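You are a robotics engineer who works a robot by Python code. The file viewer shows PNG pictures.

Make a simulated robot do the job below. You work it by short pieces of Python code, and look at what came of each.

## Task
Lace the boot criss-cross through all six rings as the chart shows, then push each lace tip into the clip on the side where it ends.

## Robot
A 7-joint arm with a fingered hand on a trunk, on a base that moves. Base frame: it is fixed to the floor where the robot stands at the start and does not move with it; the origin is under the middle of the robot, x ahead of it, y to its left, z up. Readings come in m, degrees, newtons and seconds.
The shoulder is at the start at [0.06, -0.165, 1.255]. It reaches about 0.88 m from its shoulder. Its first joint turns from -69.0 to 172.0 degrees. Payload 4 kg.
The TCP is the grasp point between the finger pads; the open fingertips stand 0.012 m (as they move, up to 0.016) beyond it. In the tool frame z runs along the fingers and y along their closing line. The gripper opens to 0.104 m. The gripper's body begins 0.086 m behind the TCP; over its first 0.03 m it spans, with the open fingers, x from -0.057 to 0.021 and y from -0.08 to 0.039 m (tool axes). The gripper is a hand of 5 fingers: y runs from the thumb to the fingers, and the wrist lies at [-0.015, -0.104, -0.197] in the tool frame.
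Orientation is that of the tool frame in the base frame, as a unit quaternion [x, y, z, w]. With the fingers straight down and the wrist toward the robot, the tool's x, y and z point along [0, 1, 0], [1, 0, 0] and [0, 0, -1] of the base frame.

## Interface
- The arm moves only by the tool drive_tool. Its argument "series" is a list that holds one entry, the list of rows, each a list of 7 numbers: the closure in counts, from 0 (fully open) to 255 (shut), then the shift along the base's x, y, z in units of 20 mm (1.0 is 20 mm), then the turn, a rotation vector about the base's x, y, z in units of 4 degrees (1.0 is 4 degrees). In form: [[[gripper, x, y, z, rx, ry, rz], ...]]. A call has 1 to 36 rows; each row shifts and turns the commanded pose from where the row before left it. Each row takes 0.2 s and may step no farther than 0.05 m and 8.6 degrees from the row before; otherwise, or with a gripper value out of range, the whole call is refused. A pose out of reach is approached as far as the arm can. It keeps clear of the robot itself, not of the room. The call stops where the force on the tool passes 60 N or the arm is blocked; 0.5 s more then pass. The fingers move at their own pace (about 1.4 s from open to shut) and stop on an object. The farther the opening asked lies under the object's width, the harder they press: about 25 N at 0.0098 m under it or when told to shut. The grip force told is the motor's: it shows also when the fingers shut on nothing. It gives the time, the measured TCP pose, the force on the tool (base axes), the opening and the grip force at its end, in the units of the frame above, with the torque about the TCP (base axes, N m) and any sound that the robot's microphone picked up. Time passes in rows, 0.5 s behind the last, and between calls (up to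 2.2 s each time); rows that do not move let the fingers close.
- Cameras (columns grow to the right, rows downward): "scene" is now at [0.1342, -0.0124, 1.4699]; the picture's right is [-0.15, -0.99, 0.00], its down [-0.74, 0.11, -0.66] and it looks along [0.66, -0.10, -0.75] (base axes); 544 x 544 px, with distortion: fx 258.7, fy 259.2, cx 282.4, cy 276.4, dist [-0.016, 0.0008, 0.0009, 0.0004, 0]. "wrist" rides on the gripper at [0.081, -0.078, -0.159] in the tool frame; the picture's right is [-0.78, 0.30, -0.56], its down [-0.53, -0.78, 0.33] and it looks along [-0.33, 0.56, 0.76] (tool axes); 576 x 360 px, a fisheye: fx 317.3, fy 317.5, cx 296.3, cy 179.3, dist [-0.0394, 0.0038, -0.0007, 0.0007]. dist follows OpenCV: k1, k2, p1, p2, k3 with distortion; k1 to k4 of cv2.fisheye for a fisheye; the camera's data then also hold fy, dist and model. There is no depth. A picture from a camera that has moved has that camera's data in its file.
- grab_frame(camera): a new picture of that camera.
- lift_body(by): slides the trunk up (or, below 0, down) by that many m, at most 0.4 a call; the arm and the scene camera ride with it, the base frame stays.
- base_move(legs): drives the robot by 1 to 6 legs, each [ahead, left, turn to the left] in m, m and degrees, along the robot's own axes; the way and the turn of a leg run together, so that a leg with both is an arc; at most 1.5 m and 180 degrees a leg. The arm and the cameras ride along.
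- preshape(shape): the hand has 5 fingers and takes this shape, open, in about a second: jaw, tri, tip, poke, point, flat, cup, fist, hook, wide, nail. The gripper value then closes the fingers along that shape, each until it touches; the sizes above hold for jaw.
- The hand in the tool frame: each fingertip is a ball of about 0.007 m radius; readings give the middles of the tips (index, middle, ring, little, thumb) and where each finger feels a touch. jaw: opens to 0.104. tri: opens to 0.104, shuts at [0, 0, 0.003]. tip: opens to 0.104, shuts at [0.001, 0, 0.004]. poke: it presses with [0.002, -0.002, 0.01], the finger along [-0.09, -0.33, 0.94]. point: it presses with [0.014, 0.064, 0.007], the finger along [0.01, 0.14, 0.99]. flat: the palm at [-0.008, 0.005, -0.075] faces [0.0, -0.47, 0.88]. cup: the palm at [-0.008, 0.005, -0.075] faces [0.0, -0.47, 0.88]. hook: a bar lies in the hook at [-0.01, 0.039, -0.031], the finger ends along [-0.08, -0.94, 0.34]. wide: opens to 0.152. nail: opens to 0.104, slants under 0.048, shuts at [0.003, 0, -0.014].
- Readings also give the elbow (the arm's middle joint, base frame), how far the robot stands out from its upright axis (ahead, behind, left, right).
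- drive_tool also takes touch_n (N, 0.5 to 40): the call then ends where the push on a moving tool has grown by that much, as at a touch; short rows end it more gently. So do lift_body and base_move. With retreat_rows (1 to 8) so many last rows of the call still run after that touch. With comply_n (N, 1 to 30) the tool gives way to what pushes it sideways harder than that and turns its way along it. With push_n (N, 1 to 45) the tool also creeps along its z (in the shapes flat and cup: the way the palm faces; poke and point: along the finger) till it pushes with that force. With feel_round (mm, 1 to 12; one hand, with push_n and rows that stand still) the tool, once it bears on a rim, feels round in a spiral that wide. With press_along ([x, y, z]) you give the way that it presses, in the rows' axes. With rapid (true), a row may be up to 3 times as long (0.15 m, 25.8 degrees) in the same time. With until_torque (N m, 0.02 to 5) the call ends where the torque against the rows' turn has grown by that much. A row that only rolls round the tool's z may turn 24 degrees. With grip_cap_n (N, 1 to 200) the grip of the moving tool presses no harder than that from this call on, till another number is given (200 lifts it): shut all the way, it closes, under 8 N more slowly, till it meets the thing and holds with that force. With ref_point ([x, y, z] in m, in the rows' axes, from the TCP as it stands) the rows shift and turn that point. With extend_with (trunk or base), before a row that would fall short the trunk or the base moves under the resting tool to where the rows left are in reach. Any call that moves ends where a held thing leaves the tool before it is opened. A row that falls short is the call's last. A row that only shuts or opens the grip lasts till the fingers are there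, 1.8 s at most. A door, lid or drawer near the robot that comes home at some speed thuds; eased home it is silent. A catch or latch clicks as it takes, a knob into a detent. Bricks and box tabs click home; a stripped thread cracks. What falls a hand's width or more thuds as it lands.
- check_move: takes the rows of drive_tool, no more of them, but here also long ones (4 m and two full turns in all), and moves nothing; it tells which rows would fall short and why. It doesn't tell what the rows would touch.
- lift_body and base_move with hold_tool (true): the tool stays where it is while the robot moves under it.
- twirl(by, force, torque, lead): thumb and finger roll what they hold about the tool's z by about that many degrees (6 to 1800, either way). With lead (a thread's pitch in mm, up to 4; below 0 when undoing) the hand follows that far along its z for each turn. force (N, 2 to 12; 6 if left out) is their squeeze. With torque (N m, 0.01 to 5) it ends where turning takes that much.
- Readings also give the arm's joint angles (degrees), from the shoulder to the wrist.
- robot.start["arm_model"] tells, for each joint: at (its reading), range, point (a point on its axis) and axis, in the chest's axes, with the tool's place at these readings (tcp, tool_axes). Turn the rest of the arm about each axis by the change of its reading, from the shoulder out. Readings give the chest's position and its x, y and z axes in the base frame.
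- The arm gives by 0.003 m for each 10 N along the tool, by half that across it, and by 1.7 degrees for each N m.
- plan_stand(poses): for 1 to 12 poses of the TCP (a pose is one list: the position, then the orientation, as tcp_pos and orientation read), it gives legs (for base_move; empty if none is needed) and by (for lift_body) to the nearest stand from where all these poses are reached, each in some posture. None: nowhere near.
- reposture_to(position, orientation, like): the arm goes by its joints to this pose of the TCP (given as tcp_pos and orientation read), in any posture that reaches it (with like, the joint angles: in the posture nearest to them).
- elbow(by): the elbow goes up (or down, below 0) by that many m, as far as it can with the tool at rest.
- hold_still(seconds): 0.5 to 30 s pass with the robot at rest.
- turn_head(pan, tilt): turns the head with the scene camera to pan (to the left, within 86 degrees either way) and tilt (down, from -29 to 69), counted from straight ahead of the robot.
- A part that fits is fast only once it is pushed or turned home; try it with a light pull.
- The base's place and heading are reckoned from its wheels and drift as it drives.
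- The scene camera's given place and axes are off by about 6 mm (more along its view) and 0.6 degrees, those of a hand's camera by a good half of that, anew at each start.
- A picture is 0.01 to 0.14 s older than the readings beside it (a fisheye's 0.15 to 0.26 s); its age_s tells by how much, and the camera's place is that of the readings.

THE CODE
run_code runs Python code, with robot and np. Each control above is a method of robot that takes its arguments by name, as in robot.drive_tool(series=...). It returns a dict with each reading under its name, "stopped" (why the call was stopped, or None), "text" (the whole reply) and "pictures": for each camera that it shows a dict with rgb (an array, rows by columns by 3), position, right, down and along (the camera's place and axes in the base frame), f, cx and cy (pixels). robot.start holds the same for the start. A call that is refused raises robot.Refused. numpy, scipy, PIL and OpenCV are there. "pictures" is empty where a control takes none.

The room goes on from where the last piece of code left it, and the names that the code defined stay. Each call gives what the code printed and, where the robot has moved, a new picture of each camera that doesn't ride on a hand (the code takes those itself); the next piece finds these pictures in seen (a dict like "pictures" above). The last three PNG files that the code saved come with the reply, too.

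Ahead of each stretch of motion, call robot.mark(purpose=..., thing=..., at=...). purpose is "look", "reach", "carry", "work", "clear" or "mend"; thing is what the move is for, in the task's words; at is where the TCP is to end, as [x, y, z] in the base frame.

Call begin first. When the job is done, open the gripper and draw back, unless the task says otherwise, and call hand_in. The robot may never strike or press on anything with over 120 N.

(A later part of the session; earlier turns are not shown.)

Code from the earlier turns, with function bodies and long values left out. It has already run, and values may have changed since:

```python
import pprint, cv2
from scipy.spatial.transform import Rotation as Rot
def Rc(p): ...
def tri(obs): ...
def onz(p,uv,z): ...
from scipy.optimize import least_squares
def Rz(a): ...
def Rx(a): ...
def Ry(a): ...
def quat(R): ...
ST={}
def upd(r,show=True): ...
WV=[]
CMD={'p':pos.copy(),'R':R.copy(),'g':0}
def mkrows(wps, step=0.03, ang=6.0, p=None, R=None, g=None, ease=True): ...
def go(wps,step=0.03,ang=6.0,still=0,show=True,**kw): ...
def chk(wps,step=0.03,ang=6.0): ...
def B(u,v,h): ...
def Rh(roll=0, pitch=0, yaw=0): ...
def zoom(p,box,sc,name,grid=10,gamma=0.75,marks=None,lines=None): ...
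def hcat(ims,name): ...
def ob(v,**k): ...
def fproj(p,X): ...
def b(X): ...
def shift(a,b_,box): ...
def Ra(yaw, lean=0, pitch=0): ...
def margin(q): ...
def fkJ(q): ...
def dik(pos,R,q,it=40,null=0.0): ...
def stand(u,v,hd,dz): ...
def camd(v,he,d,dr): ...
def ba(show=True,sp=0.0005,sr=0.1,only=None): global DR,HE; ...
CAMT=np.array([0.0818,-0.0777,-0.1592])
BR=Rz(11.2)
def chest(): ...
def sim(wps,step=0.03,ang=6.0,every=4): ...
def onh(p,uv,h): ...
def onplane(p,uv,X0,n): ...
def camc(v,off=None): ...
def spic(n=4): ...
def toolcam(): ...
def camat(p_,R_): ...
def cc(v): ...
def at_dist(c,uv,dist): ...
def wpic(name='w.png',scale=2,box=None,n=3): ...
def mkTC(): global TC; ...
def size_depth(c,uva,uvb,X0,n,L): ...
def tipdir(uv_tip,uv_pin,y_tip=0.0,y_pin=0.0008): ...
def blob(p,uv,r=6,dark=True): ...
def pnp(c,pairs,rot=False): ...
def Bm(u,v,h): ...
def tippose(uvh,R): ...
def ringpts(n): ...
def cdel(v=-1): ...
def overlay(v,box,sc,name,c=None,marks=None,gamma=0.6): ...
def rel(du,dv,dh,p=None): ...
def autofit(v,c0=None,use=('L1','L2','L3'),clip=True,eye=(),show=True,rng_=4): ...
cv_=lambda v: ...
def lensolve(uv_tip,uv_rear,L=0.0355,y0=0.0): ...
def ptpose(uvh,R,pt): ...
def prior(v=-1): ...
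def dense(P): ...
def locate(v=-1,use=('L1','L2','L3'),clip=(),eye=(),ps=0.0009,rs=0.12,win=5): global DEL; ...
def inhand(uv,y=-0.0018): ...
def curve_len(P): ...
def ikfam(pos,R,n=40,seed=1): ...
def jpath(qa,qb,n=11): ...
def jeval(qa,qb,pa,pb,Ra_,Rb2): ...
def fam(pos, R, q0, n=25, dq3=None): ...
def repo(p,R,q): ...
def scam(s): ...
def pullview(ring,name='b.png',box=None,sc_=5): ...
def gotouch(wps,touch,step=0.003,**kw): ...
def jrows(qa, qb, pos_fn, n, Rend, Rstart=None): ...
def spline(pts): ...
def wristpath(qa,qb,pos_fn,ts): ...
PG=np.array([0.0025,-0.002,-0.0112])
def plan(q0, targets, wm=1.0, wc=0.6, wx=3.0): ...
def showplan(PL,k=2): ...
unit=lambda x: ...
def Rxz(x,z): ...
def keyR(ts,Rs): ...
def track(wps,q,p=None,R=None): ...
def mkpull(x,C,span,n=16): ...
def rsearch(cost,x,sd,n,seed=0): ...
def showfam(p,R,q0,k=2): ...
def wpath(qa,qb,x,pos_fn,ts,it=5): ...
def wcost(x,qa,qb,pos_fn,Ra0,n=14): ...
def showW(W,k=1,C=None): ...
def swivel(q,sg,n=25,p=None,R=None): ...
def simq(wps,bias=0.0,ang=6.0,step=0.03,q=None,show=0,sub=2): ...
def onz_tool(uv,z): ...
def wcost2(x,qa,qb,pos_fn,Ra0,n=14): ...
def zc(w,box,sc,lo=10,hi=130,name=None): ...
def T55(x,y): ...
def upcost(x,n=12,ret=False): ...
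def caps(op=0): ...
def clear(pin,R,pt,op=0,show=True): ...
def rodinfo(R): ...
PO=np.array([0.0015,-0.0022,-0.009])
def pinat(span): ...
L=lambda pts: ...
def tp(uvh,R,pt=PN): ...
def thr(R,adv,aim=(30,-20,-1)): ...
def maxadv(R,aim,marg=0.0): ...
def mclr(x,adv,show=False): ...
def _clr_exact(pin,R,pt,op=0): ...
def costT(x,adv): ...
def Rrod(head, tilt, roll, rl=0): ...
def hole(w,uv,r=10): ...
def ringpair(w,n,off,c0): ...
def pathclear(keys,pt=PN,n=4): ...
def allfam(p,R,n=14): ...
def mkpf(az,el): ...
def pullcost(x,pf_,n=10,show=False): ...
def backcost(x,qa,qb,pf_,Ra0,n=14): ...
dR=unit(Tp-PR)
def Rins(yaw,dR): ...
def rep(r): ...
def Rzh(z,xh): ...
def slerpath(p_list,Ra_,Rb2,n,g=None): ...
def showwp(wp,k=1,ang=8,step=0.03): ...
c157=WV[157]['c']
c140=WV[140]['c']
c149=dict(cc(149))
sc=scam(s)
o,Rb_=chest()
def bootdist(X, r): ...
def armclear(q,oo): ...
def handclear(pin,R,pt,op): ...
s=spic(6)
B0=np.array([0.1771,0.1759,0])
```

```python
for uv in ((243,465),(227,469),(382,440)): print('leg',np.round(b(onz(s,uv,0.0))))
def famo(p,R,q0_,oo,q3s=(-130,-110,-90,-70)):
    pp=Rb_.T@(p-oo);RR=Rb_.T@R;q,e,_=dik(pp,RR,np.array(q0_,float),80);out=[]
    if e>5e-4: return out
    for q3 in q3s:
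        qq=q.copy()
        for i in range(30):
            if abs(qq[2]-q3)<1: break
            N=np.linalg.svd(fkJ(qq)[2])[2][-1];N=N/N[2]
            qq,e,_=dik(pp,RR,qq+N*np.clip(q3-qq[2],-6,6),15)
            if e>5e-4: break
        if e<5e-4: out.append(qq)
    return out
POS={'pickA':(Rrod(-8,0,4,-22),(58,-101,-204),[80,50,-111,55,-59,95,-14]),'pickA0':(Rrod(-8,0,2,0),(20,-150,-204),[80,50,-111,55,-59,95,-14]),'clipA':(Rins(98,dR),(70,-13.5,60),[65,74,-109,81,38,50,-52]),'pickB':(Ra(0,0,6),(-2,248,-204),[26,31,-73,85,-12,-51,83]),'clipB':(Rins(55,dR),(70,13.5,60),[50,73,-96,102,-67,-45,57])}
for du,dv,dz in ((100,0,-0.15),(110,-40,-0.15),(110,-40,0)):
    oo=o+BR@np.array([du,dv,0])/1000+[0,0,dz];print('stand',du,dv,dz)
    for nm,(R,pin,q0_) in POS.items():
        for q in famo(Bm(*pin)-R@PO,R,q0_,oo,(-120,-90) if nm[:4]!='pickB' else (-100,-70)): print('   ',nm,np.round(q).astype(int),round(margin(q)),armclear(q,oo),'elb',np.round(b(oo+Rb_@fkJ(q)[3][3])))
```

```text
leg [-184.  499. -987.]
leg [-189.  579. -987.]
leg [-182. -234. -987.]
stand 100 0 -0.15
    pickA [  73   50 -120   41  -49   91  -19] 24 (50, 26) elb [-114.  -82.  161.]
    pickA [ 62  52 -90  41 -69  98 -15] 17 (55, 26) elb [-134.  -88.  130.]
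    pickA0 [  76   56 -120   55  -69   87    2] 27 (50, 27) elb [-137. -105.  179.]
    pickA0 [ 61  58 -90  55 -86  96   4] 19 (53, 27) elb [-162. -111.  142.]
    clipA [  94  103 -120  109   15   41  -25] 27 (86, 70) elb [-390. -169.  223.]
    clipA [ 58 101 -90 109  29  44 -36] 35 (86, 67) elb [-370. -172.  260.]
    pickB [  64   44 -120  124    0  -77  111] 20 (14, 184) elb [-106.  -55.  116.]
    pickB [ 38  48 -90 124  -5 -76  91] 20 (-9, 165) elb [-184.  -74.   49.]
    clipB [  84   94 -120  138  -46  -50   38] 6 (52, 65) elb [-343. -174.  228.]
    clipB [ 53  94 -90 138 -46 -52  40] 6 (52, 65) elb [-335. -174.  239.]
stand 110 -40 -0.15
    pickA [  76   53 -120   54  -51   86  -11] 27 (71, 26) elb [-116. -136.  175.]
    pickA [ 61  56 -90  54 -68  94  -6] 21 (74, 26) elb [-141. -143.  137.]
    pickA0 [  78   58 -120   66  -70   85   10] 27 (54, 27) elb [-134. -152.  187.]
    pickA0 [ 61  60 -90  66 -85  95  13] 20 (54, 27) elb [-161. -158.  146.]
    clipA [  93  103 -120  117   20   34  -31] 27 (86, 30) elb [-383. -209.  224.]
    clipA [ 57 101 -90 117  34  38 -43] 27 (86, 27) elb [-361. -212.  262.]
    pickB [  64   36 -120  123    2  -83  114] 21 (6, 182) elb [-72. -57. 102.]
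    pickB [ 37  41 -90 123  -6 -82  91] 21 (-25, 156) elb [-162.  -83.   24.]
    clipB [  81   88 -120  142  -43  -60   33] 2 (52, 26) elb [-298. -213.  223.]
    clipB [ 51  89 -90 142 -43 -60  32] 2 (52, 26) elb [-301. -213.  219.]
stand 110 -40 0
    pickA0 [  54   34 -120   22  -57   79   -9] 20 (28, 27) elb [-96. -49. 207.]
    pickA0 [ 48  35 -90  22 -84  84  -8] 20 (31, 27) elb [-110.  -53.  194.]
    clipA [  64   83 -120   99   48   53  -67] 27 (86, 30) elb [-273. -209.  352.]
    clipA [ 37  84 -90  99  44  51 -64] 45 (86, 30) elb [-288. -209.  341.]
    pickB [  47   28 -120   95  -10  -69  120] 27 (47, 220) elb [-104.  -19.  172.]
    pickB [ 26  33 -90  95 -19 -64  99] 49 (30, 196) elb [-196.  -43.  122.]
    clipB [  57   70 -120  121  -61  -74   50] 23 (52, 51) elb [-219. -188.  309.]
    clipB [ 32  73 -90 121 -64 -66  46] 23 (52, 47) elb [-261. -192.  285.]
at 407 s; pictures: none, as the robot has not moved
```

```python
for du,dv,dz in ((90,-15,-0.17),(90,-15,0)):
    oo=o+BR@np.array([du,dv,0])/1000+[0,0,dz];print('stand',du,dv,dz)
    for nm,(R,pin,q0_) in POS.items():
        for q in famo(Bm(*pin)-R@PO,R,q0_,oo,(-120,-90) if nm[:4]!='pickB' else (-100,-70)): print('   ',nm,np.round(q).astype(int),round(margin(q)),armclear(q,oo),'elb',np.round(b(oo+Rb_@fkJ(q)[3][3])))
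oo=o+BR@np.array([90,-15,0])/1000
for dz in (0,-0.17):
  for q in famo(CMD['p']+[0,0,dz],CMD['R'],ST['q'],oo+[0,0,dz],(-120,)): print('now',np.round(q).astype(int),armclear(q,oo+[0,0,dz]),'elb',np.round(b(oo+[0,0,dz]+Rb_@fkJ(q)[3][3])))
print(handclear(b(CMD['p']+CMD['R']@PO)-[0,0,170],CMD['R'],PO,13))
for rl in (-20,-24,-28): print(rl,handclear((58,-102,-203.5),Rrod(-5,0,2,rl),PO,9))
```

```text
stand 90 -15 -0.17
    pickA [  77   51 -120   45  -50   92  -15] 23 (59, 26) elb [-123. -100.  155.]
    pickA [ 64  53 -90  45 -69  99 -11] 16 (62, 26) elb [-144. -107.  121.]
    pickA0 [  79   56 -120   58  -69   89    5] 26 (54, 27) elb [-145. -121.  170.]
    pickA0 [ 63  59 -90  58 -85  98   7] 17 (54, 27) elb [-169. -127.  131.]
    clipA [  99  102 -120  112   12   37  -20] 27 (86, 54) elb [-398. -185.  199.]
    clipA [ 64 101 -91 112  26  39 -32] 32 (86, 52) elb [-381. -187.  236.]
    pickB [  67   41 -119  125    4  -79  111] 19 (9, 180) elb [-101.  -59.  106.]
    pickB [ 41  46 -89 125  -1 -79  90] 19 (-19, 160) elb [-179.  -79.   30.]
    clipB [  88   92 -120  140  -38  -51   32] 4 (52, 50) elb [-340. -189.  207.]
    clipB [ 58  92 -90 140 -39 -52  33] 4 (52, 50) elb [-337. -189.  213.]
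stand 90 -15 0
    clipA [  66   81 -120   93   46   55  -62] 27 (86, 57) elb [-284. -182.  350.]
    clipA [ 40  82 -90  93  40  53 -58] 51 (86, 56) elb [-301. -183.  336.]
    pickB [  49   31 -120   94  -10  -65  120] 27 (53, 230) elb [-124.   -9.  184.]
    pickB [ 28  36 -90  94 -17 -60  99] 50 (38, 208) elb [-209.  -31.  135.]
    clipB [  60   72 -120  117  -62  -70   54] 27 (52, 72) elb [-244. -167.  319.]
    clipB [ 34  74 -90 117 -64 -62  50] 27 (52, 69) elb [-281. -170.  295.]
now [  97   79 -120   89  -71   63   66] (179, 60) elb [-260. -179.  387.]
now [  97   79 -120   89  -71   63   66] (69, 60) elb [-260. -179.  217.]
((np.float64(-9.5), 'palm'), (np.float64(72.9), 'index0'))
-20 ((np.float64(1.0), 'little0'), (np.float64(-0.9), 'index0'))
-24 ((np.float64(4.5), 'little0'), (np.float64(-1.1), 'index0'))
-28 ((np.float64(8.2), 'little0'), (np.float64(-1.3), 'index0'))
at 407 s; pictures: none, as the robot has not moved
```

```python
robot.mark(purpose='mend',thing='step nearer to reach the dropped right lace tip',at=CMD['p'].tolist())
r=upd(robot.base_move(legs=[[0.09,-0.015,0]],hold_tool=True));print(r['text']);print('err',np.round((ST['p']-CMD['p'])@BR*1000,1),np.round(Rot.from_matrix(ST['R']@CMD['R'].T).as_rotvec(degrees=True),2))
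w=wpic('w.png',n=8)
```

```text
t 409.6 stop None p [0.7969, -0.1646, 1.0284] F [0.5, -0.5, -0.2] w 0.0134 g 0.1 q [101.1, 78.8, -124.3, 89.5, -70.4, 62.6, 65.3] elb [0.5044, -0.2732, 1.3796]
time_s: 409.6
tcp_pos: [0.7969, -0.1646, 1.0284]
orientation: [-0.296, 0.93, -0.17, 0.14]
contact_force: [0.5, -0.5, -0.2]
moment: [0.03, 0.04, 0.04]
width: 0.0134
grasp_force: 0.1
shape: nail
fingertips: [[0.002, 0.0136, -0.0124], [-0.007, -0.0029, -0.0469], [-0.025, -0.0067, -0.0561], [-0.0369, -0.008, -0.0615], [0.0031, -0.0152, -0.015]]
joint angles: [101.1, 78.8, -124.3, 89.5, -70.4, 62.6, 65.3]
elbow: [0.5044, -0.2732, 1.3796]
trunk travel left (down, up): [-0.871, 0.039]
robot x, y, heading: [0.268, 0.1849, 11.2]
stands out: [0.482, 0.24, 0.24, 0.56]
chest position: [0.2708, 0.1791, 1.376]
chest axes: [[0.9799, 0.1996, -0.0015], [-0.1996, 0.9799, 0.004], [0.0023, -0.0037, 1.0]]
head pan, tilt: [-8.5, 48.3]
err [-0.2  2.3  1.8] [-0.06 -0.19  0.82]
WV 158 given-cmd [1.7 0.9 3.6]
at 410 s; pictures: scene, w.png
```

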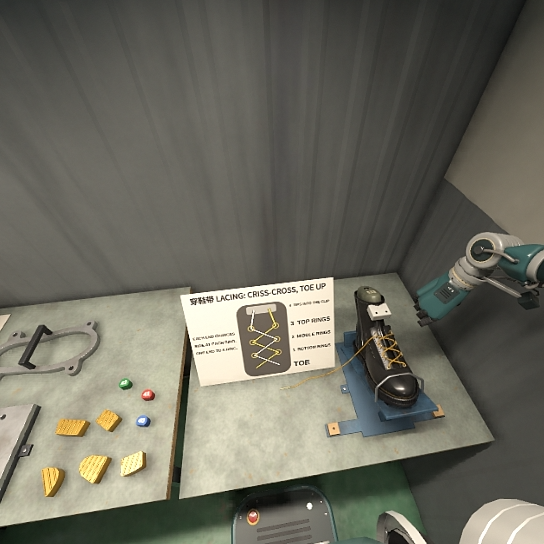

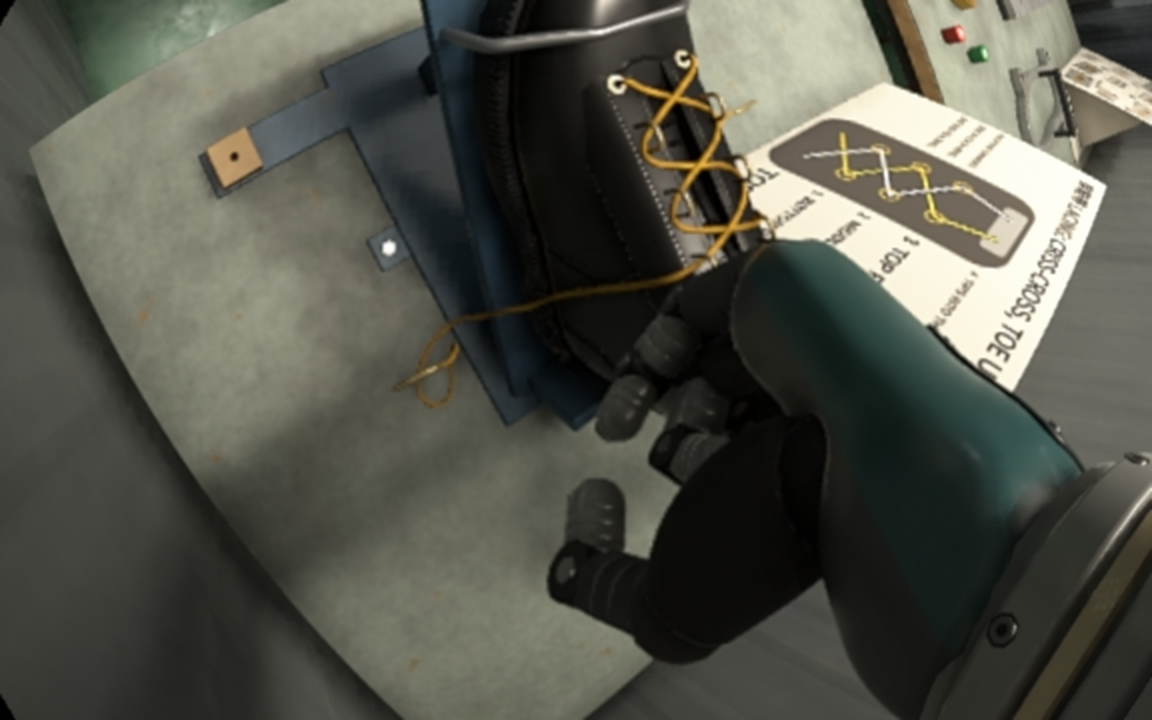

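```python
e1=hole(w,(308,42),6);print(e1)
I1=zoom(WV[157],(295,15,355,55),10,None);I2=zoom(w,(295,15,355,55),10,None);hcat([I1,I2],'z.png')
a_=cv2.cvtColor(WV[157]['rgb'],cv2.COLOR_RGB2GRAY).astype(np.float32);b_=cv2.cvtColor(w['rgb'],cv2.COLOR_RGB2GRAY).astype(np.float32)
def shift(a_,b_,box):
    x0,y0,x1,y1=box;M=np.eye(2,3,dtype=np.float32);M[0,2]=x0;M[1,2]=y0
    _,M=cv2.findTransformECC(a_[y0:y1,x0:x1].copy(),b_,M,cv2.MOTION_TRANSLATION,(3,100,1e-5),None,3);return M[:,2]-[x0,y0]
for box in ((298,20,352,50),(320,60,380,120),(100,60,135,100),(180,110,210,137),(400,60,520,130)): print(box,np.round(shift(a_,b_,box),2))
sh=shift(a_,b_,(298,20,352,50))
c=locate(-1,use=(),eye=[('ER',np.array((307,39.5))+sh),('EL',np.array((340.8,27.7))+sh)],ps=0.002)
Rpk=Rrod(-6,0,3,-22);pP=Bm(57,-112,5)-Rpk@PO
wp=slerpath([CMD['p'].copy(),(CMD['p']+pP)/2+BR@np.array([0,0.002,0]),pP],CMD['R'],Rpk,9,226);showwp(wp)
for p_,R_,_ in wp[::2]: print(handclear(b(p_+R_@PO),R_,PO,12)[0])
for hh in range(5,-200,-25): print(hh,handclear((57,-112,hh),Rpk,PO,12)[0])
```

```text
[307.5189  41.8615]
(298, 20, 352, 50) [0.54 1.94]
(320, 60, 380, 120) [0.3  1.79]
(100, 60, 135, 100) [0.41 0.91]
(180, 110, 210, 137) [0.29 0.96]
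(400, 60, 520, 130) [-0.17  0.71]
DEL [2.1 0.1 3.1] vs prior [ 1.5  0.1 -0.5] rms 0.39 NP [  40.4 -121.9   56.4]
0 [  99   76 -124   85  -65   65   55] tcp [  46 -122   35] cam [ -38 -194  196] wr [  43 -157  256] elb [-248 -174  391] g [0.16 0.35 0.92]
1 [  97   74 -124   81  -61   68   45] tcp [  47 -120   31] cam [ -24 -208  190] wr [  53 -164  250] elb [-236 -170  390] g [0.17 0.31 0.94]
2 [  95   72 -123   77  -57   72   36] tcp [  48 -118   26] cam [  -8 -221  182] wr [  64 -170  243] elb [-223 -165  387] g [0.19 0.26 0.95]
3 [  93   69 -123   73  -55   76   27] tcp [  50 -115   22] cam [  10 -232  173] wr [  76 -175  236] elb [-208 -159  383] g [0.21 0.22 0.95]
4 [  91   66 -122   68  -53   80   18] tcp [  51 -113   17] cam [  29 -240  164] wr [  89 -178  228] elb [-193 -152  379] g [0.24 0.18 0.96]
5 [  88   63 -122   63  -51   84   10] tcp [  52 -112   12] cam [  49 -246  153] wr [ 102 -180  219] elb [-177 -143  372] g [0.27 0.14 0.95]
6 [  86   60 -122   58  -51   88    1] tcp [  53 -110    7] cam [  70 -250  142] wr [ 116 -181  210] elb [-161 -133  365] g [0.3  0.11 0.95]
7 [  84   56 -121   53  -51   93   -7] tcp [  54 -108    2] cam [  91 -251  130] wr [ 130 -180  200] elb [-144 -120  356] g [0.34 0.08 0.94]
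8 [  82   53 -121   47  -51   97  -16] tcp [  56 -107   -3] cam [ 113 -249  118] wr [ 143 -177  191] elb [-128 -106  346] g [0.37 0.05 0.93]
err 0.0 maxdq [ 2.  4.  0.  6.  4.  4. 10.]
(np.float64(30.0), 'little0')
(np.float64(28.5), 'little0')
(np.float64(31.9), 'little0')
(np.float64(38.3), 'little0')
(np.float64(44.8), 'little0')
5 (np.float64(44.8), 'little0')
-20 (np.float64(44.8), 'little0')
-45 (np.float64(42.0), 'ring0')
-70 (np.float64(31.6), 'little0')
-95 (np.float64(30.8), 'little0')
-120 (np.float64(30.8), 'little0')
-145 (np.float64(24.7), 'little0')
-170 (np.float64(21.3), 'ring0')
-195 (np.float64(12.6), 'little0')
at 410 s; pictures: z.png
```

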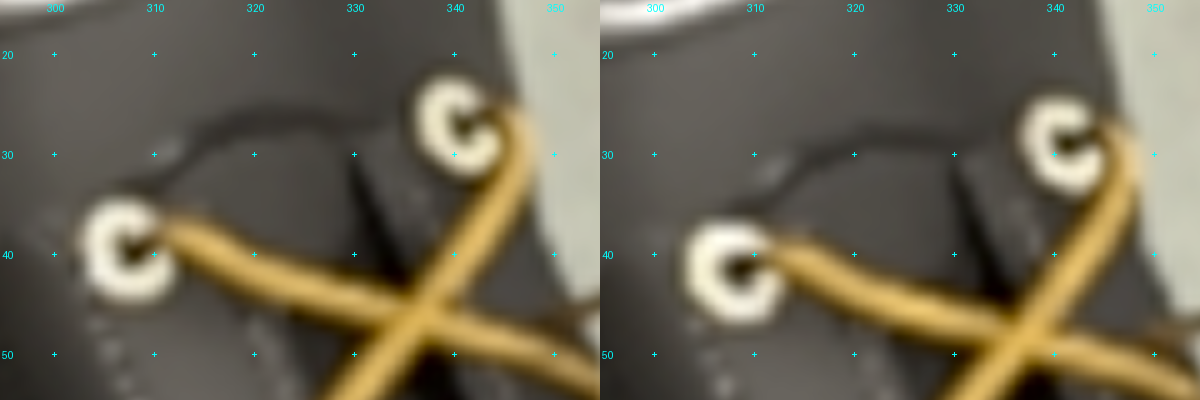

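```python
for uv in ((396,440),(412,484),(431,538)): print('wall/floor',np.round(b(onz(scam(s),uv,0.0))))
for uv in ((450,122),(470,95),(500,60)): print('wall/floor wrist',np.round(b(onz(cdel(152),uv,0.0))))
Rd_=Rrod(-6,0,4,-14);pP=Bm(56,-106,5)-Rd_@PO
wp=slerpath([CMD['p'].copy(),(CMD['p']+pP)/2+BR@np.array([0,0.003,0]),pP],CMD['R'],Rd_,9,226);showwp(wp,2)
for p_,R_,_ in wp[::2]: print(handclear(b(p_+R_@PO),R_,PO,12)[0])
for hh in range(5,-180,-25): print(hh,handclear((56,-106,hh),Rd_,PO,12)[0])
```

```text
wall/floor [-190. -299. -987.]
wall/floor [-376. -299. -987.]
wall/floor [-566. -296. -987.]
wall/floor wrist [-461. -281. -987.]
wall/floor wrist [-640. -300. -987.]
wall/floor wrist [-923. -306. -987.]
1 [  97   74 -124   82  -63   68   48] tcp [  47 -118   31] cam [ -23 -202  193] wr [  55 -156  251] elb [-234 -169  391] g [0.15 0.32 0.94]
3 [  94   69 -123   75  -58   75   32] tcp [  49 -113   22] cam [  11 -219  181] wr [  79 -159  239] elb [-206 -158  386] g [0.15 0.25 0.96]
5 [  91   63 -123   68  -56   82   17] tcp [  51 -108   12] cam [  49 -229  165] wr [ 104 -157  224] elb [-176 -143  378] g [0.18 0.17 0.97]
7 [  87   57 -123   60  -56   89    2] tcp [  54 -104    2] cam [  90 -230  147] wr [ 129 -150  207] elb [-147 -124  367] g [0.22 0.1  0.97]
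8 [  85   54 -123   56  -57   92   -5] tcp [  55 -102   -3] cam [ 110 -227  136] wr [ 141 -145  198] elb [-134 -113  360] g [0.24 0.07 0.97]
err 0.0 maxdq [2. 3. 0. 4. 3. 4. 9.]
(np.float64(28.5), 'little0')
(np.float64(24.0), 'little0')
(np.float64(25.3), 'little0')
(np.float64(29.7), 'little0')
(np.float64(32.9), 'little0')
5 (np.float64(32.9), 'little0')
-20 (np.float64(30.1), 'palm')
-45 (np.float64(29.9), 'palm')
-70 (np.float64(18.1), 'little0')
-95 (np.float64(17.9), 'little0')
-120 (np.float64(17.8), 'palm')
-145 (np.float64(11.3), 'little0')
-170 (np.float64(8.9), 'little0')
at 410 s; pictures: none, as the robot has not moved
```

```python
Rd_=Rrod(-6,0,4,-16);pP=Bm(56,-110,5)-Rd_@PO
wp=slerpath([CMD['p'].copy(),(CMD['p']+pP)/2+BR@np.array([0,0.002,0]),pP],CMD['R'],Rd_,9,227)
robot.mark(purpose='mend',thing='dropped right lace tip on the table',at=(Bm(58,-101,-204)-Rd_@PO).tolist())
r=go(wp,ang=8,still=1);rep(r)
w=wpic('w0.png',n=4)
off=ST['p']-CMD['p']
if not r['stopped'] and np.linalg.norm(off)<0.008:
    r=upd(robot.lift_body(by=-0.165));CMD['p']=CMD['p']+[0,0,-0.165];print(r['stopped'],'err',np.round((ST['p']-CMD['p'])@BR*1000,1),'before',np.round(off@BR*1000,1))
    w=wpic('w.png',n=8)
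```

```text
t 411.9 stop None p [0.8033, -0.1439, 0.9855] F [-0.4, -0.1, -0.1] w 0.0122 g 0.0 q [85.3, 55.1, -122.3, 55.6, -56.4, 92.6, -8.5] elb [0.614, -0.1891, 1.3482]
  err mm [-0.2  2.3  2.2] deg [ 0.51 -0.36  0.92]
    moment: [0.0, -0.04, -0.02]
    width: 0.0122
    grasp_force: 0.0
    fingertips: [[0.0031, 0.0127, -0.0142], [-0.0071, -0.0028, -0.0466], [-0.0253, -0.0072, -0.0548], [-0.0362, -0.008, -0.0618], [0.003, -0.0139, -0.0147]]
WV 159 given-cmd [1.5 3.1 2.3]
t 414.5 stop None p [0.8031, -0.1447, 0.8208] F [0.4, 0.2, -0.8] w 0.0122 g 0.1 q [86.2, 55.0, -123.7, 55.7, -55.6, 92.3, -8.6] elb [0.6137, -0.188, 1.1856]
None err [-0.1  1.5  2.5] before [0.3 2.3 2.2]
WV 160 given-cmd [0.1 3.4 4. ]
at 415 s; pictures: scene, w0.png, w.png
```

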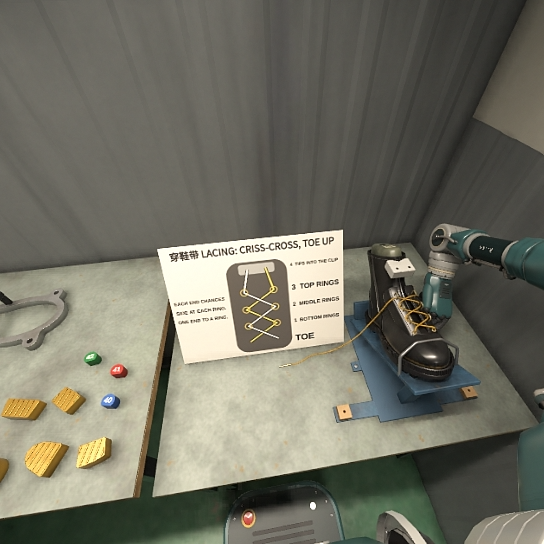

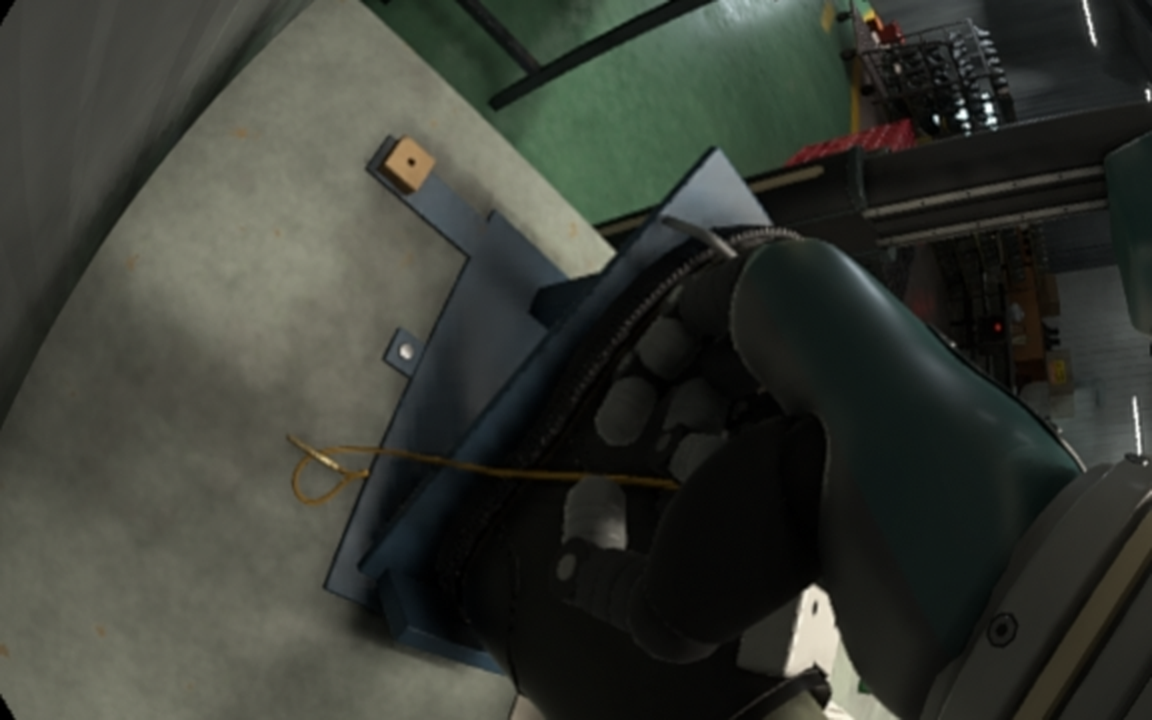

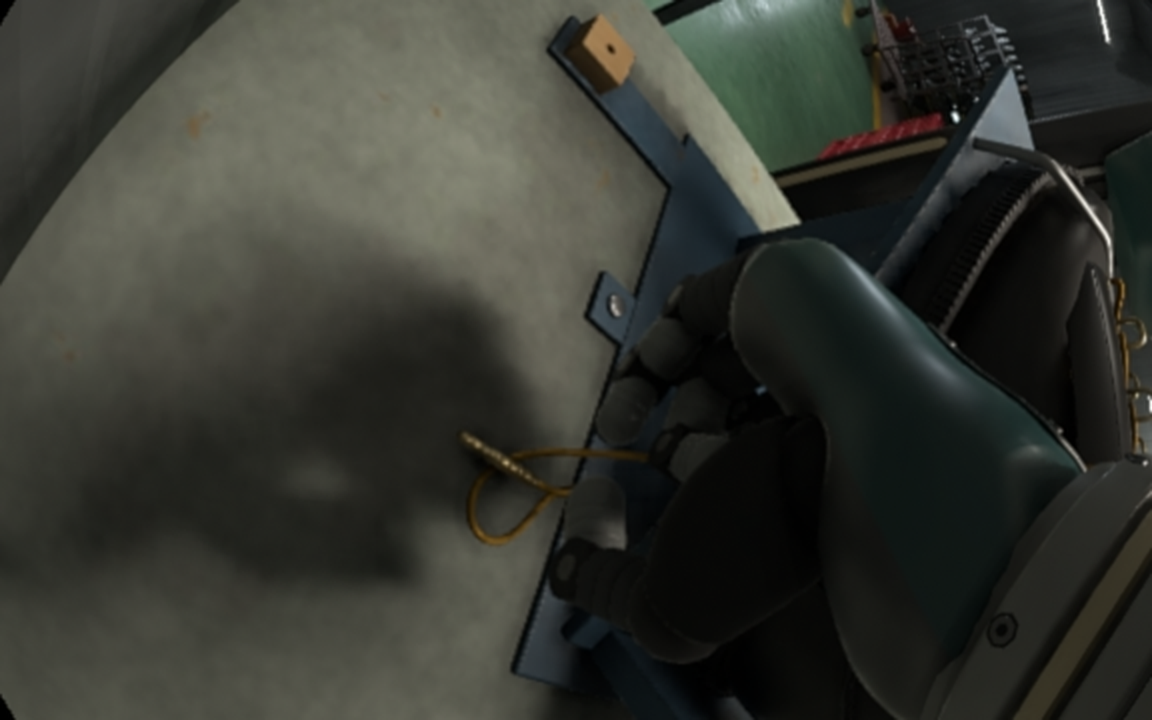

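```python
w=wpic(None,n=16)
zc(w,(220,200,300,280),12,lo=10,hi=120,name='a.png')
zc(WV[159],(135,205,195,260),16,lo=20,hi=160,name='b.png')
zc(WV[158],(188,150,238,210),16,lo=20,hi=200,name='c.png')
```

```text
WV 161 given-cmd [0.1 3.4 4. ]
at 415 s; pictures: a.png, b.png, c.png
```

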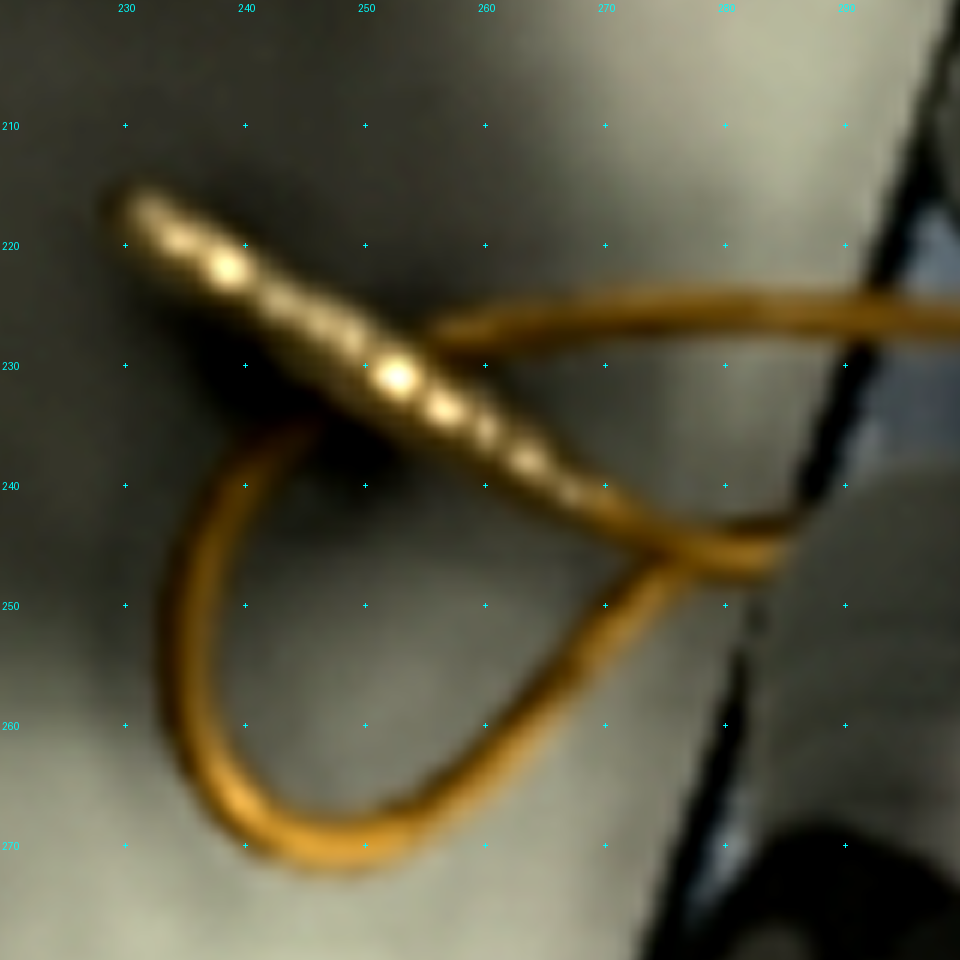

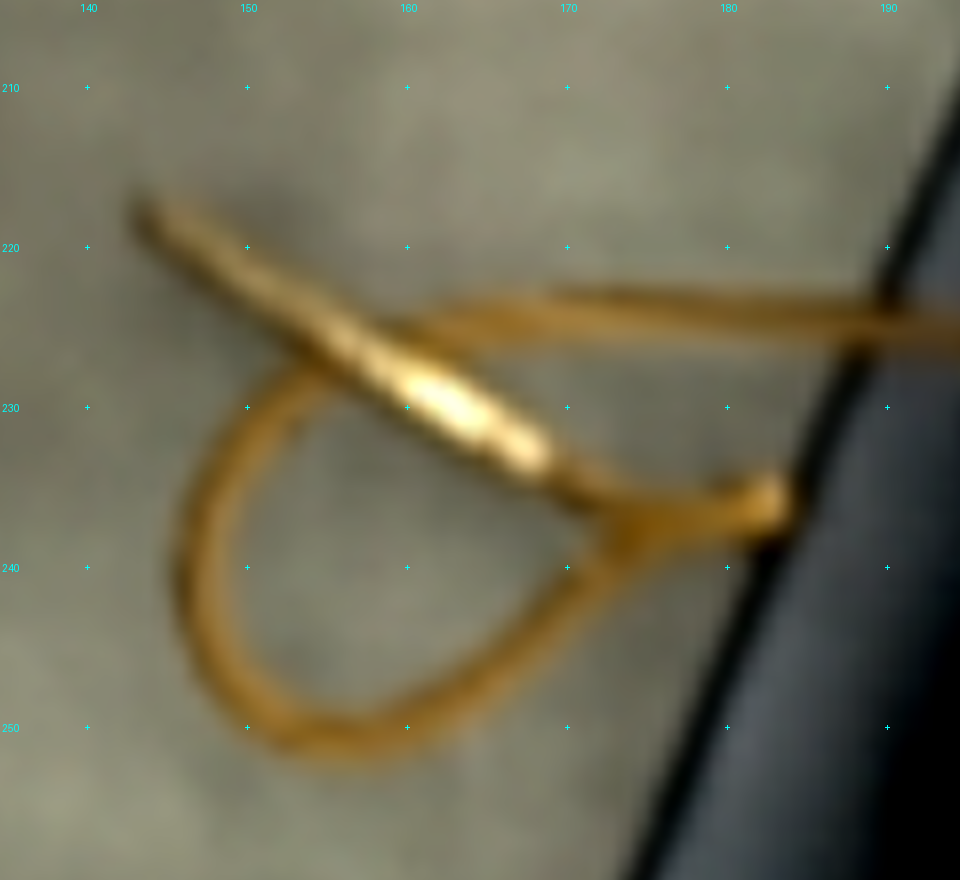

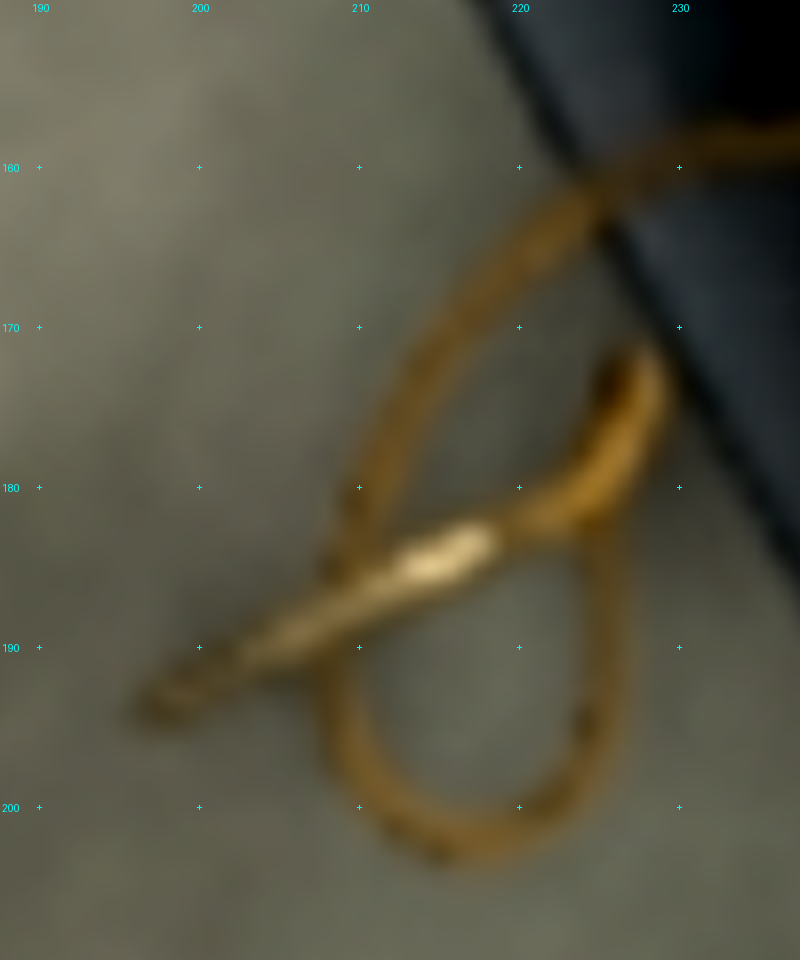

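```python
VV=[158,159,161]
def dark(w,uv,r=4,sg=-1):
    x,y=int(round(uv[0])),int(round(uv[1]));im=w['rgb'][y-r:y+r+1,x-r:x+r+1].astype(float).mean(2)*sg;im=np.clip(im-np.median(im),0,None);im=np.clip(im-0.3*im.max(),0,None);yy,xx=np.mgrid[-r:r+1,-r:r+1]
    return np.array([x+(im*xx).sum()/im.sum(),y+(im*yy).sum()/im.sum()])
obs={'holder':[dark(WV[158],(117,78.5)),dark(WV[159],(205.5,81)),dark(WV[161],(305.5,24))],
 'corner':[(253.7,212.8),(162.3,293.5),(256.3,334.5)],
 'inner':[(173.8,64),(234,128.5),(334.5,93.5)],
 'tabc':[(191.5,134.8),(191.3,180),(293,157)],
 'point':[(196,194.8),(143.3,217.3),(229,216)],
 'rear':[(219.3,183),(169.7,234),(268.5,241)],
 'cross':[(208.3,188.5),(156,226),(250.5,230.5)]}
ims=[]
for k,v in enumerate(VV): ims.append(zoom(WV[v],(100,10,350,345),3,None,grid=0,gamma=0.5,marks=[o_[k] for o_ in obs.values()]))
hcat(ims,'a.png')
def cams(x):
    out=[]
    for k,v in enumerate(VV):
        c0=cc(v);c0['position']=c0['position']+prior(v);Rr=Rot.from_rotvec(x[k*6+3:k*6+6]).as_matrix();tcp=WV[v]['cmd'][0];q_=dict(c0);q_['position']=tcp+Rr@(c0['position']-tcp)+x[k*6:k*6+3]
        for n in ['right','down','along']: q_[n]=Rr@c0[n]
        out.append(q_)
    return out
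X0=np.array([tri([(c_,uv) for c_,uv in zip(cams(np.zeros(18)),o_)])[0] for o_ in obs.values()])
def resid(y):
    C_=cams(y[:18]);X=y[18:].reshape(-1,3);rr=[(fproj(C_[k],X)-np.array([o_[k] for o_ in obs.values()],float)).ravel()/0.5 for k in range(3)]
    return np.r_[np.concatenate(rr),(y[:18].reshape(3,6)/np.r_[[0.001]*3,[np.radians(0.15)]*3]).ravel()]
y=least_squares(resid,np.r_[np.zeros(18),X0.ravel()],x_scale=1e-3,loss='soft_l1').x
XB=dict(zip(obs,y[18:].reshape(-1,3)))
for n,X in XB.items(): print(n,np.round(b(X),1))
print(np.round(resid(y)[:42].reshape(3,7,2)*0.5,1).tolist())
print('len',np.linalg.norm(XB['point']-XB['rear'])*1000);DEL=prior(161)+y[12:15];print('DEL',DEL@BR*1000);c161=cams(y[:18])[2];C3v=cams(y[:18])
```

```text
holder [-129.1 -150.7 -186.1]
corner [ 119.5  -75.1 -199.1]
inner [-112.1  -75.9 -200.3]
tabc [ -17.8  -97.4 -200.5]
point [  52.2 -131.3 -199.8]
rear [  54.4  -97.2 -194.1]
cross [  53.8 -113.5 -196.6]
[[[0.3, 0.0], [-0.1, -0.2], [-0.2, 0.1], [0.0, 0.2], [0.3, -0.0], [-0.0, -0.3], [0.1, 0.3]], [[0.1, 0.1], [-0.3, -0.0], [0.2, 0.0], [0.4, -0.8], [-0.1, 0.0], [-0.8, -0.2], [0.6, 0.4]], [[-0.2, -0.3], [0.1, 0.1], [-0.0, 0.1], [-0.1, 0.3], [-0.0, -0.1], [0.2, 0.2], [-0.2, -0.4]]]
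len 34.57296786122143
DEL [-0.6673  1.4391  3.6072]
at 415 s; pictures: none, as the robot has not moved
```

```python
def curve3d(cA,ptsA,cB,ptsB):
    B_=spline(np.array(ptsB,float))(np.linspace(0,1,300));out=[]
    for uv in ptsA:
        bestc=min(((np.abs(np.array(e)).sum(),X) for X,e in (tri([(cA,uv),(cB,ub)]) for ub in B_[::2])),key=lambda t:t[0]);out.append(b(bestc[1]));print(uv,np.round(b(bestc[1]),1),round(bestc[0],1))
    return np.array(out)
S1=curve3d(C3v[2],[(258,227.7),(270,225.7),(280,225.2),(290,225.8),(300,226.3),(320,228)],C3v[0],[(208.3,188),(210.5,179),(214,172),(219,166.3),(225,161.5),(231,158.8),(238,158),(250,156),(262,153.5)])
S2=curve3d(C3v[2],[(241,238),(235,252),(240,266),(250,270),(262,262),(270,252)],C3v[0],[(208.3,188),(209,195),(212,201),(217,203),(222,200.5),(225.3,194),(225.5,186),(225.5,180),(226,173)])
pt=b(XB['point']);rear=b(XB['rear']);d=unit(pt-rear);pin=pt-d*29.5;print(pin,np.degrees(np.arctan2(d[0],-d[1])),np.degrees(np.arcsin(-d[2])))
for rl in (-5,-9,-13):
    R=Rrod(-3.7,9.5,3,rl);print(rl,handclear(pin,R,PG,10),b(Bm(*pin)+R@(CAMT-PG)).round())
    Rb=BR.T@R;C=caps(10);Pf=np.array([pin+Rb@(p_-PG*1000) for _,p_,_ in C]);rf=np.array([x_[2] for x_ in C]);SS=spline(S1)(np.linspace(0,1,40));D_=np.linalg.norm(Pf[:,None]-SS[None],axis=2)-rf[:,None]-1.5;print('   strand',D_.min().round(1),C[D_.min(1).argmin()][0])
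```

```text
(258, 227.7) [  44.6  -98.3 -209.4] 0.0
(270, 225.7) [  40.1  -92.5 -204.2] 0.0
(280, 225.2) [  37.2  -87.5 -199.5] 0.0
(290, 225.8) [  35.1  -82.3 -194.7] 0.1
(300, 226.3) [  33.5  -78.1 -188.8] 0.3
(320, 228) [  32.   -71.8 -174.9] 0.3
(241, 238) [  60.9 -116.1 -199.8] 0.1
(235, 252) [  71.6 -117.3 -198.7] 0.0
(240, 266) [  71.2  -80.2 -238.2] 0.0
(250, 270) [  77.1  -99.1 -201. ] 1.3
(262, 262) [  72.7 -106.3 -182.8] 0.0
(270, 252) [  68.6 -115.4 -168.1] 0.0
[  54.0874 -102.2123 -194.9764] -3.6628724694511967 9.383471190131747
-5 ((np.float64(-4.7), 'little0'), (np.float64(5.9), 'index0')) [ 115. -221.  -68.]
   strand 4.5 ring0
-9 ((np.float64(-1.5), 'little0'), (np.float64(5.8), 'index0')) [ 115. -229.  -76.]
   strand 6.1 index0
-13 ((np.float64(2.0), 'little0'), (np.float64(5.7), 'index0')) [ 115. -237.  -85.]
   strand 6.1 index0
at 415 s; pictures: none, as the robot has not moved
```

```python
PK=np.array([0.0005,-0.0022,-0.0097])
pin=pt-d*27.5;Rg=Rrod(-5,9.5,2,-11);print(pin,handclear(pin,Rg,PK,10),handclear(pin,Rg,PK,0),b(Bm(*pin)+Rg@(CAMT-PK)).round())
zt=BR.T@Rg[:,2]
wp=[ptpose(pin-zt*20,Rg,PK)[:2]+(229,0.01),ptpose(pin-zt*7,Rg,PK)[:2]+(229,0.007)];showwp(wp+[ptpose(pin,Rg,PK)],1,4)
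r=go(wp,ang=4,still=2,touch_n=4);rep(r)
w=wpic('w.png',n=10);c=cdel()
p_=dict(w);p_['rgb']=np.clip((w['rgb'].astype(float)-5)/(110-5)*255,0,255).astype(np.uint8)
zoom(p_,(240,195,340,290),10,'z.png',gamma=1,marks=list(fproj(c,np.array([Bm(*pt),Bm(*pin),Bm(*rear)]))))
print(np.round(fproj(c,np.array([XB[n] for n in ('holder','corner','inner','tabc')])),1))
```

```text
[  53.9614 -104.1815 -195.3025] ((np.float64(4.2), 'little0'), (np.float64(6.3), 'index0')) ((np.float64(4.2), 'little0'), (np.float64(6.0), 'index0')) [ 113. -239.  -81.]
0 [  83   53 -123   51  -54   94  -11] tcp [  54 -107 -175] cam [ 111 -239  -44] wr [ 142 -161   23] elb [-130 -106  184] g [0.3  0.06 0.95]
1 [  81   52 -123   47  -52   95  -14] tcp [  53 -108 -182] cam [ 112 -243  -55] wr [ 143 -167   14] elb [-126 -102  176] g [0.33 0.05 0.94]
2 [  79   50 -122   43  -51   96  -17] tcp [  52 -109 -189] cam [ 113 -247  -66] wr [ 144 -172    4] elb [-121  -96  167] g [0.35 0.03 0.94]
3 [  78   50 -122   43  -51   95  -17] tcp [  52 -106 -195] cam [ 113 -245  -72] wr [ 145 -170   -2] elb [-119  -93  163] g [0.35 0.03 0.94]
4 [  77   49 -122   42  -50   95  -18] tcp [  53 -104 -201] cam [ 114 -243  -78] wr [ 145 -168   -8] elb [-118  -91  159] g [0.35 0.03 0.94]
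5 [  76   48 -122   41  -50   95  -18] tcp [  53 -102 -208] cam [ 114 -240  -85] wr [ 145 -165  -14] elb [-116  -88  155] g [0.35 0.03 0.94]
err 0.0 maxdq [2. 1. 1. 4. 1. 1. 3.]
t 416.6 stop None p [0.8012, -0.1416, 0.7892] F [0.2, 0.2, -1.1] w 0.0122 g 0.1 q [78.3, 50.3, -121.6, 44.8, -51.3, 94.6, -16.9] elb [0.6279, -0.1671, 1.1537]
  err mm [0.2 3.1 3.9] deg [ 0.45 -0.18  0.67]
    mean force: [-0.29, 0.24, 0.19]
    moment: [0.03, 0.01, -0.02]
    width: 0.0122
    grasp_force: 0.1
    fingertips: [[0.0031, 0.0127, -0.0142], [-0.0071, -0.0028, -0.0466], [-0.0253, -0.0072, -0.0548], [-0.0362, -0.008, -0.0618], [0.003, -0.0139, -0.0147]]
WV 162 given-cmd [1.3 5.2 3.6]
[[332.7  12.4]
 [285.6 349.4]
 [355.3  88.6]
 [321.1 152.6]]
at 417 s; pictures: scene, w.png, z.png
```

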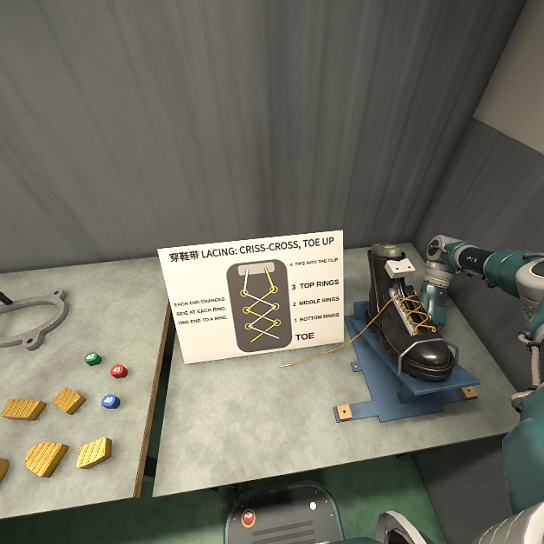

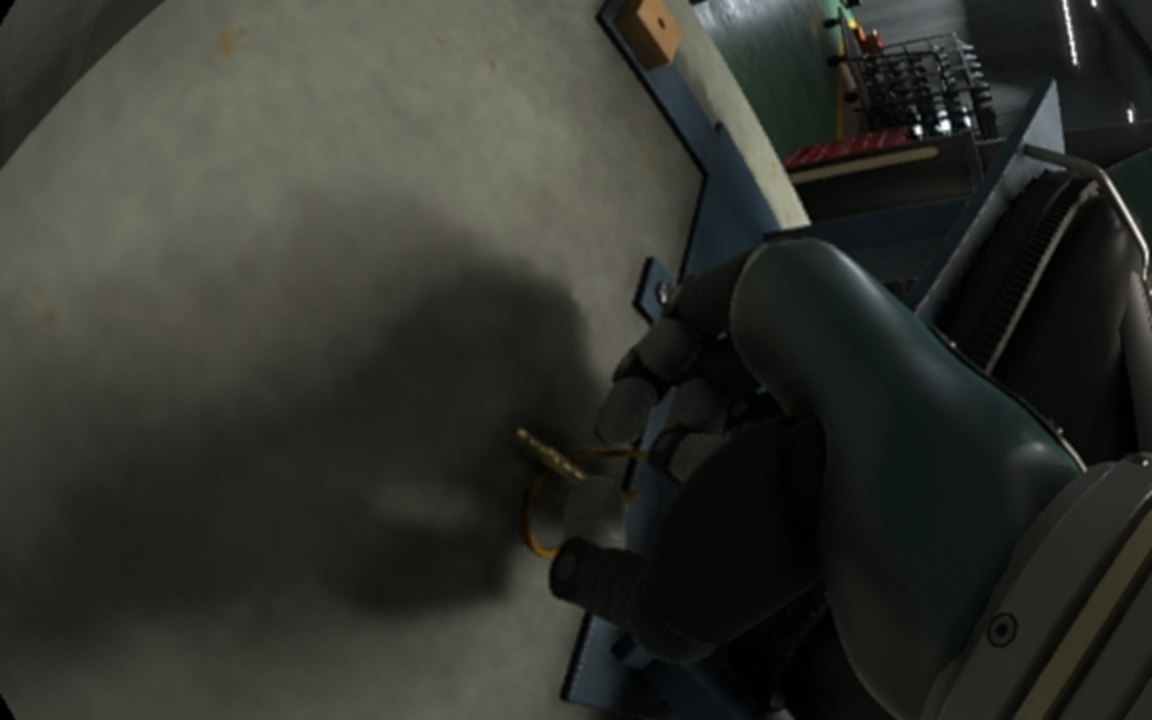

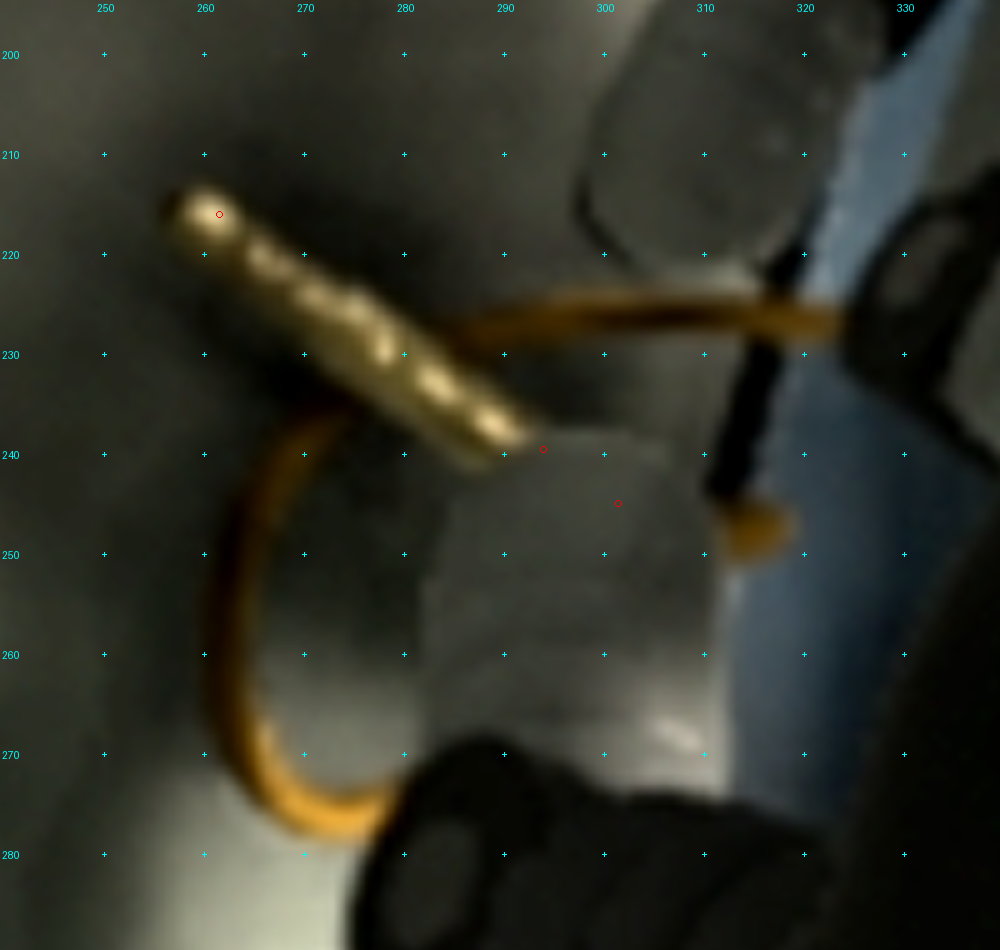

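```python
w=WV[162];hcat([zoom(w,(300,0,370,100),6,None,gamma=0.5),zoom(w,(305,120,345,170),8,None,gamma=0.5),zoom(w,(268,325,308,360),8,None,gamma=0.4)],'a.png')
```

```text
at 417 s; pictures: a.png
```

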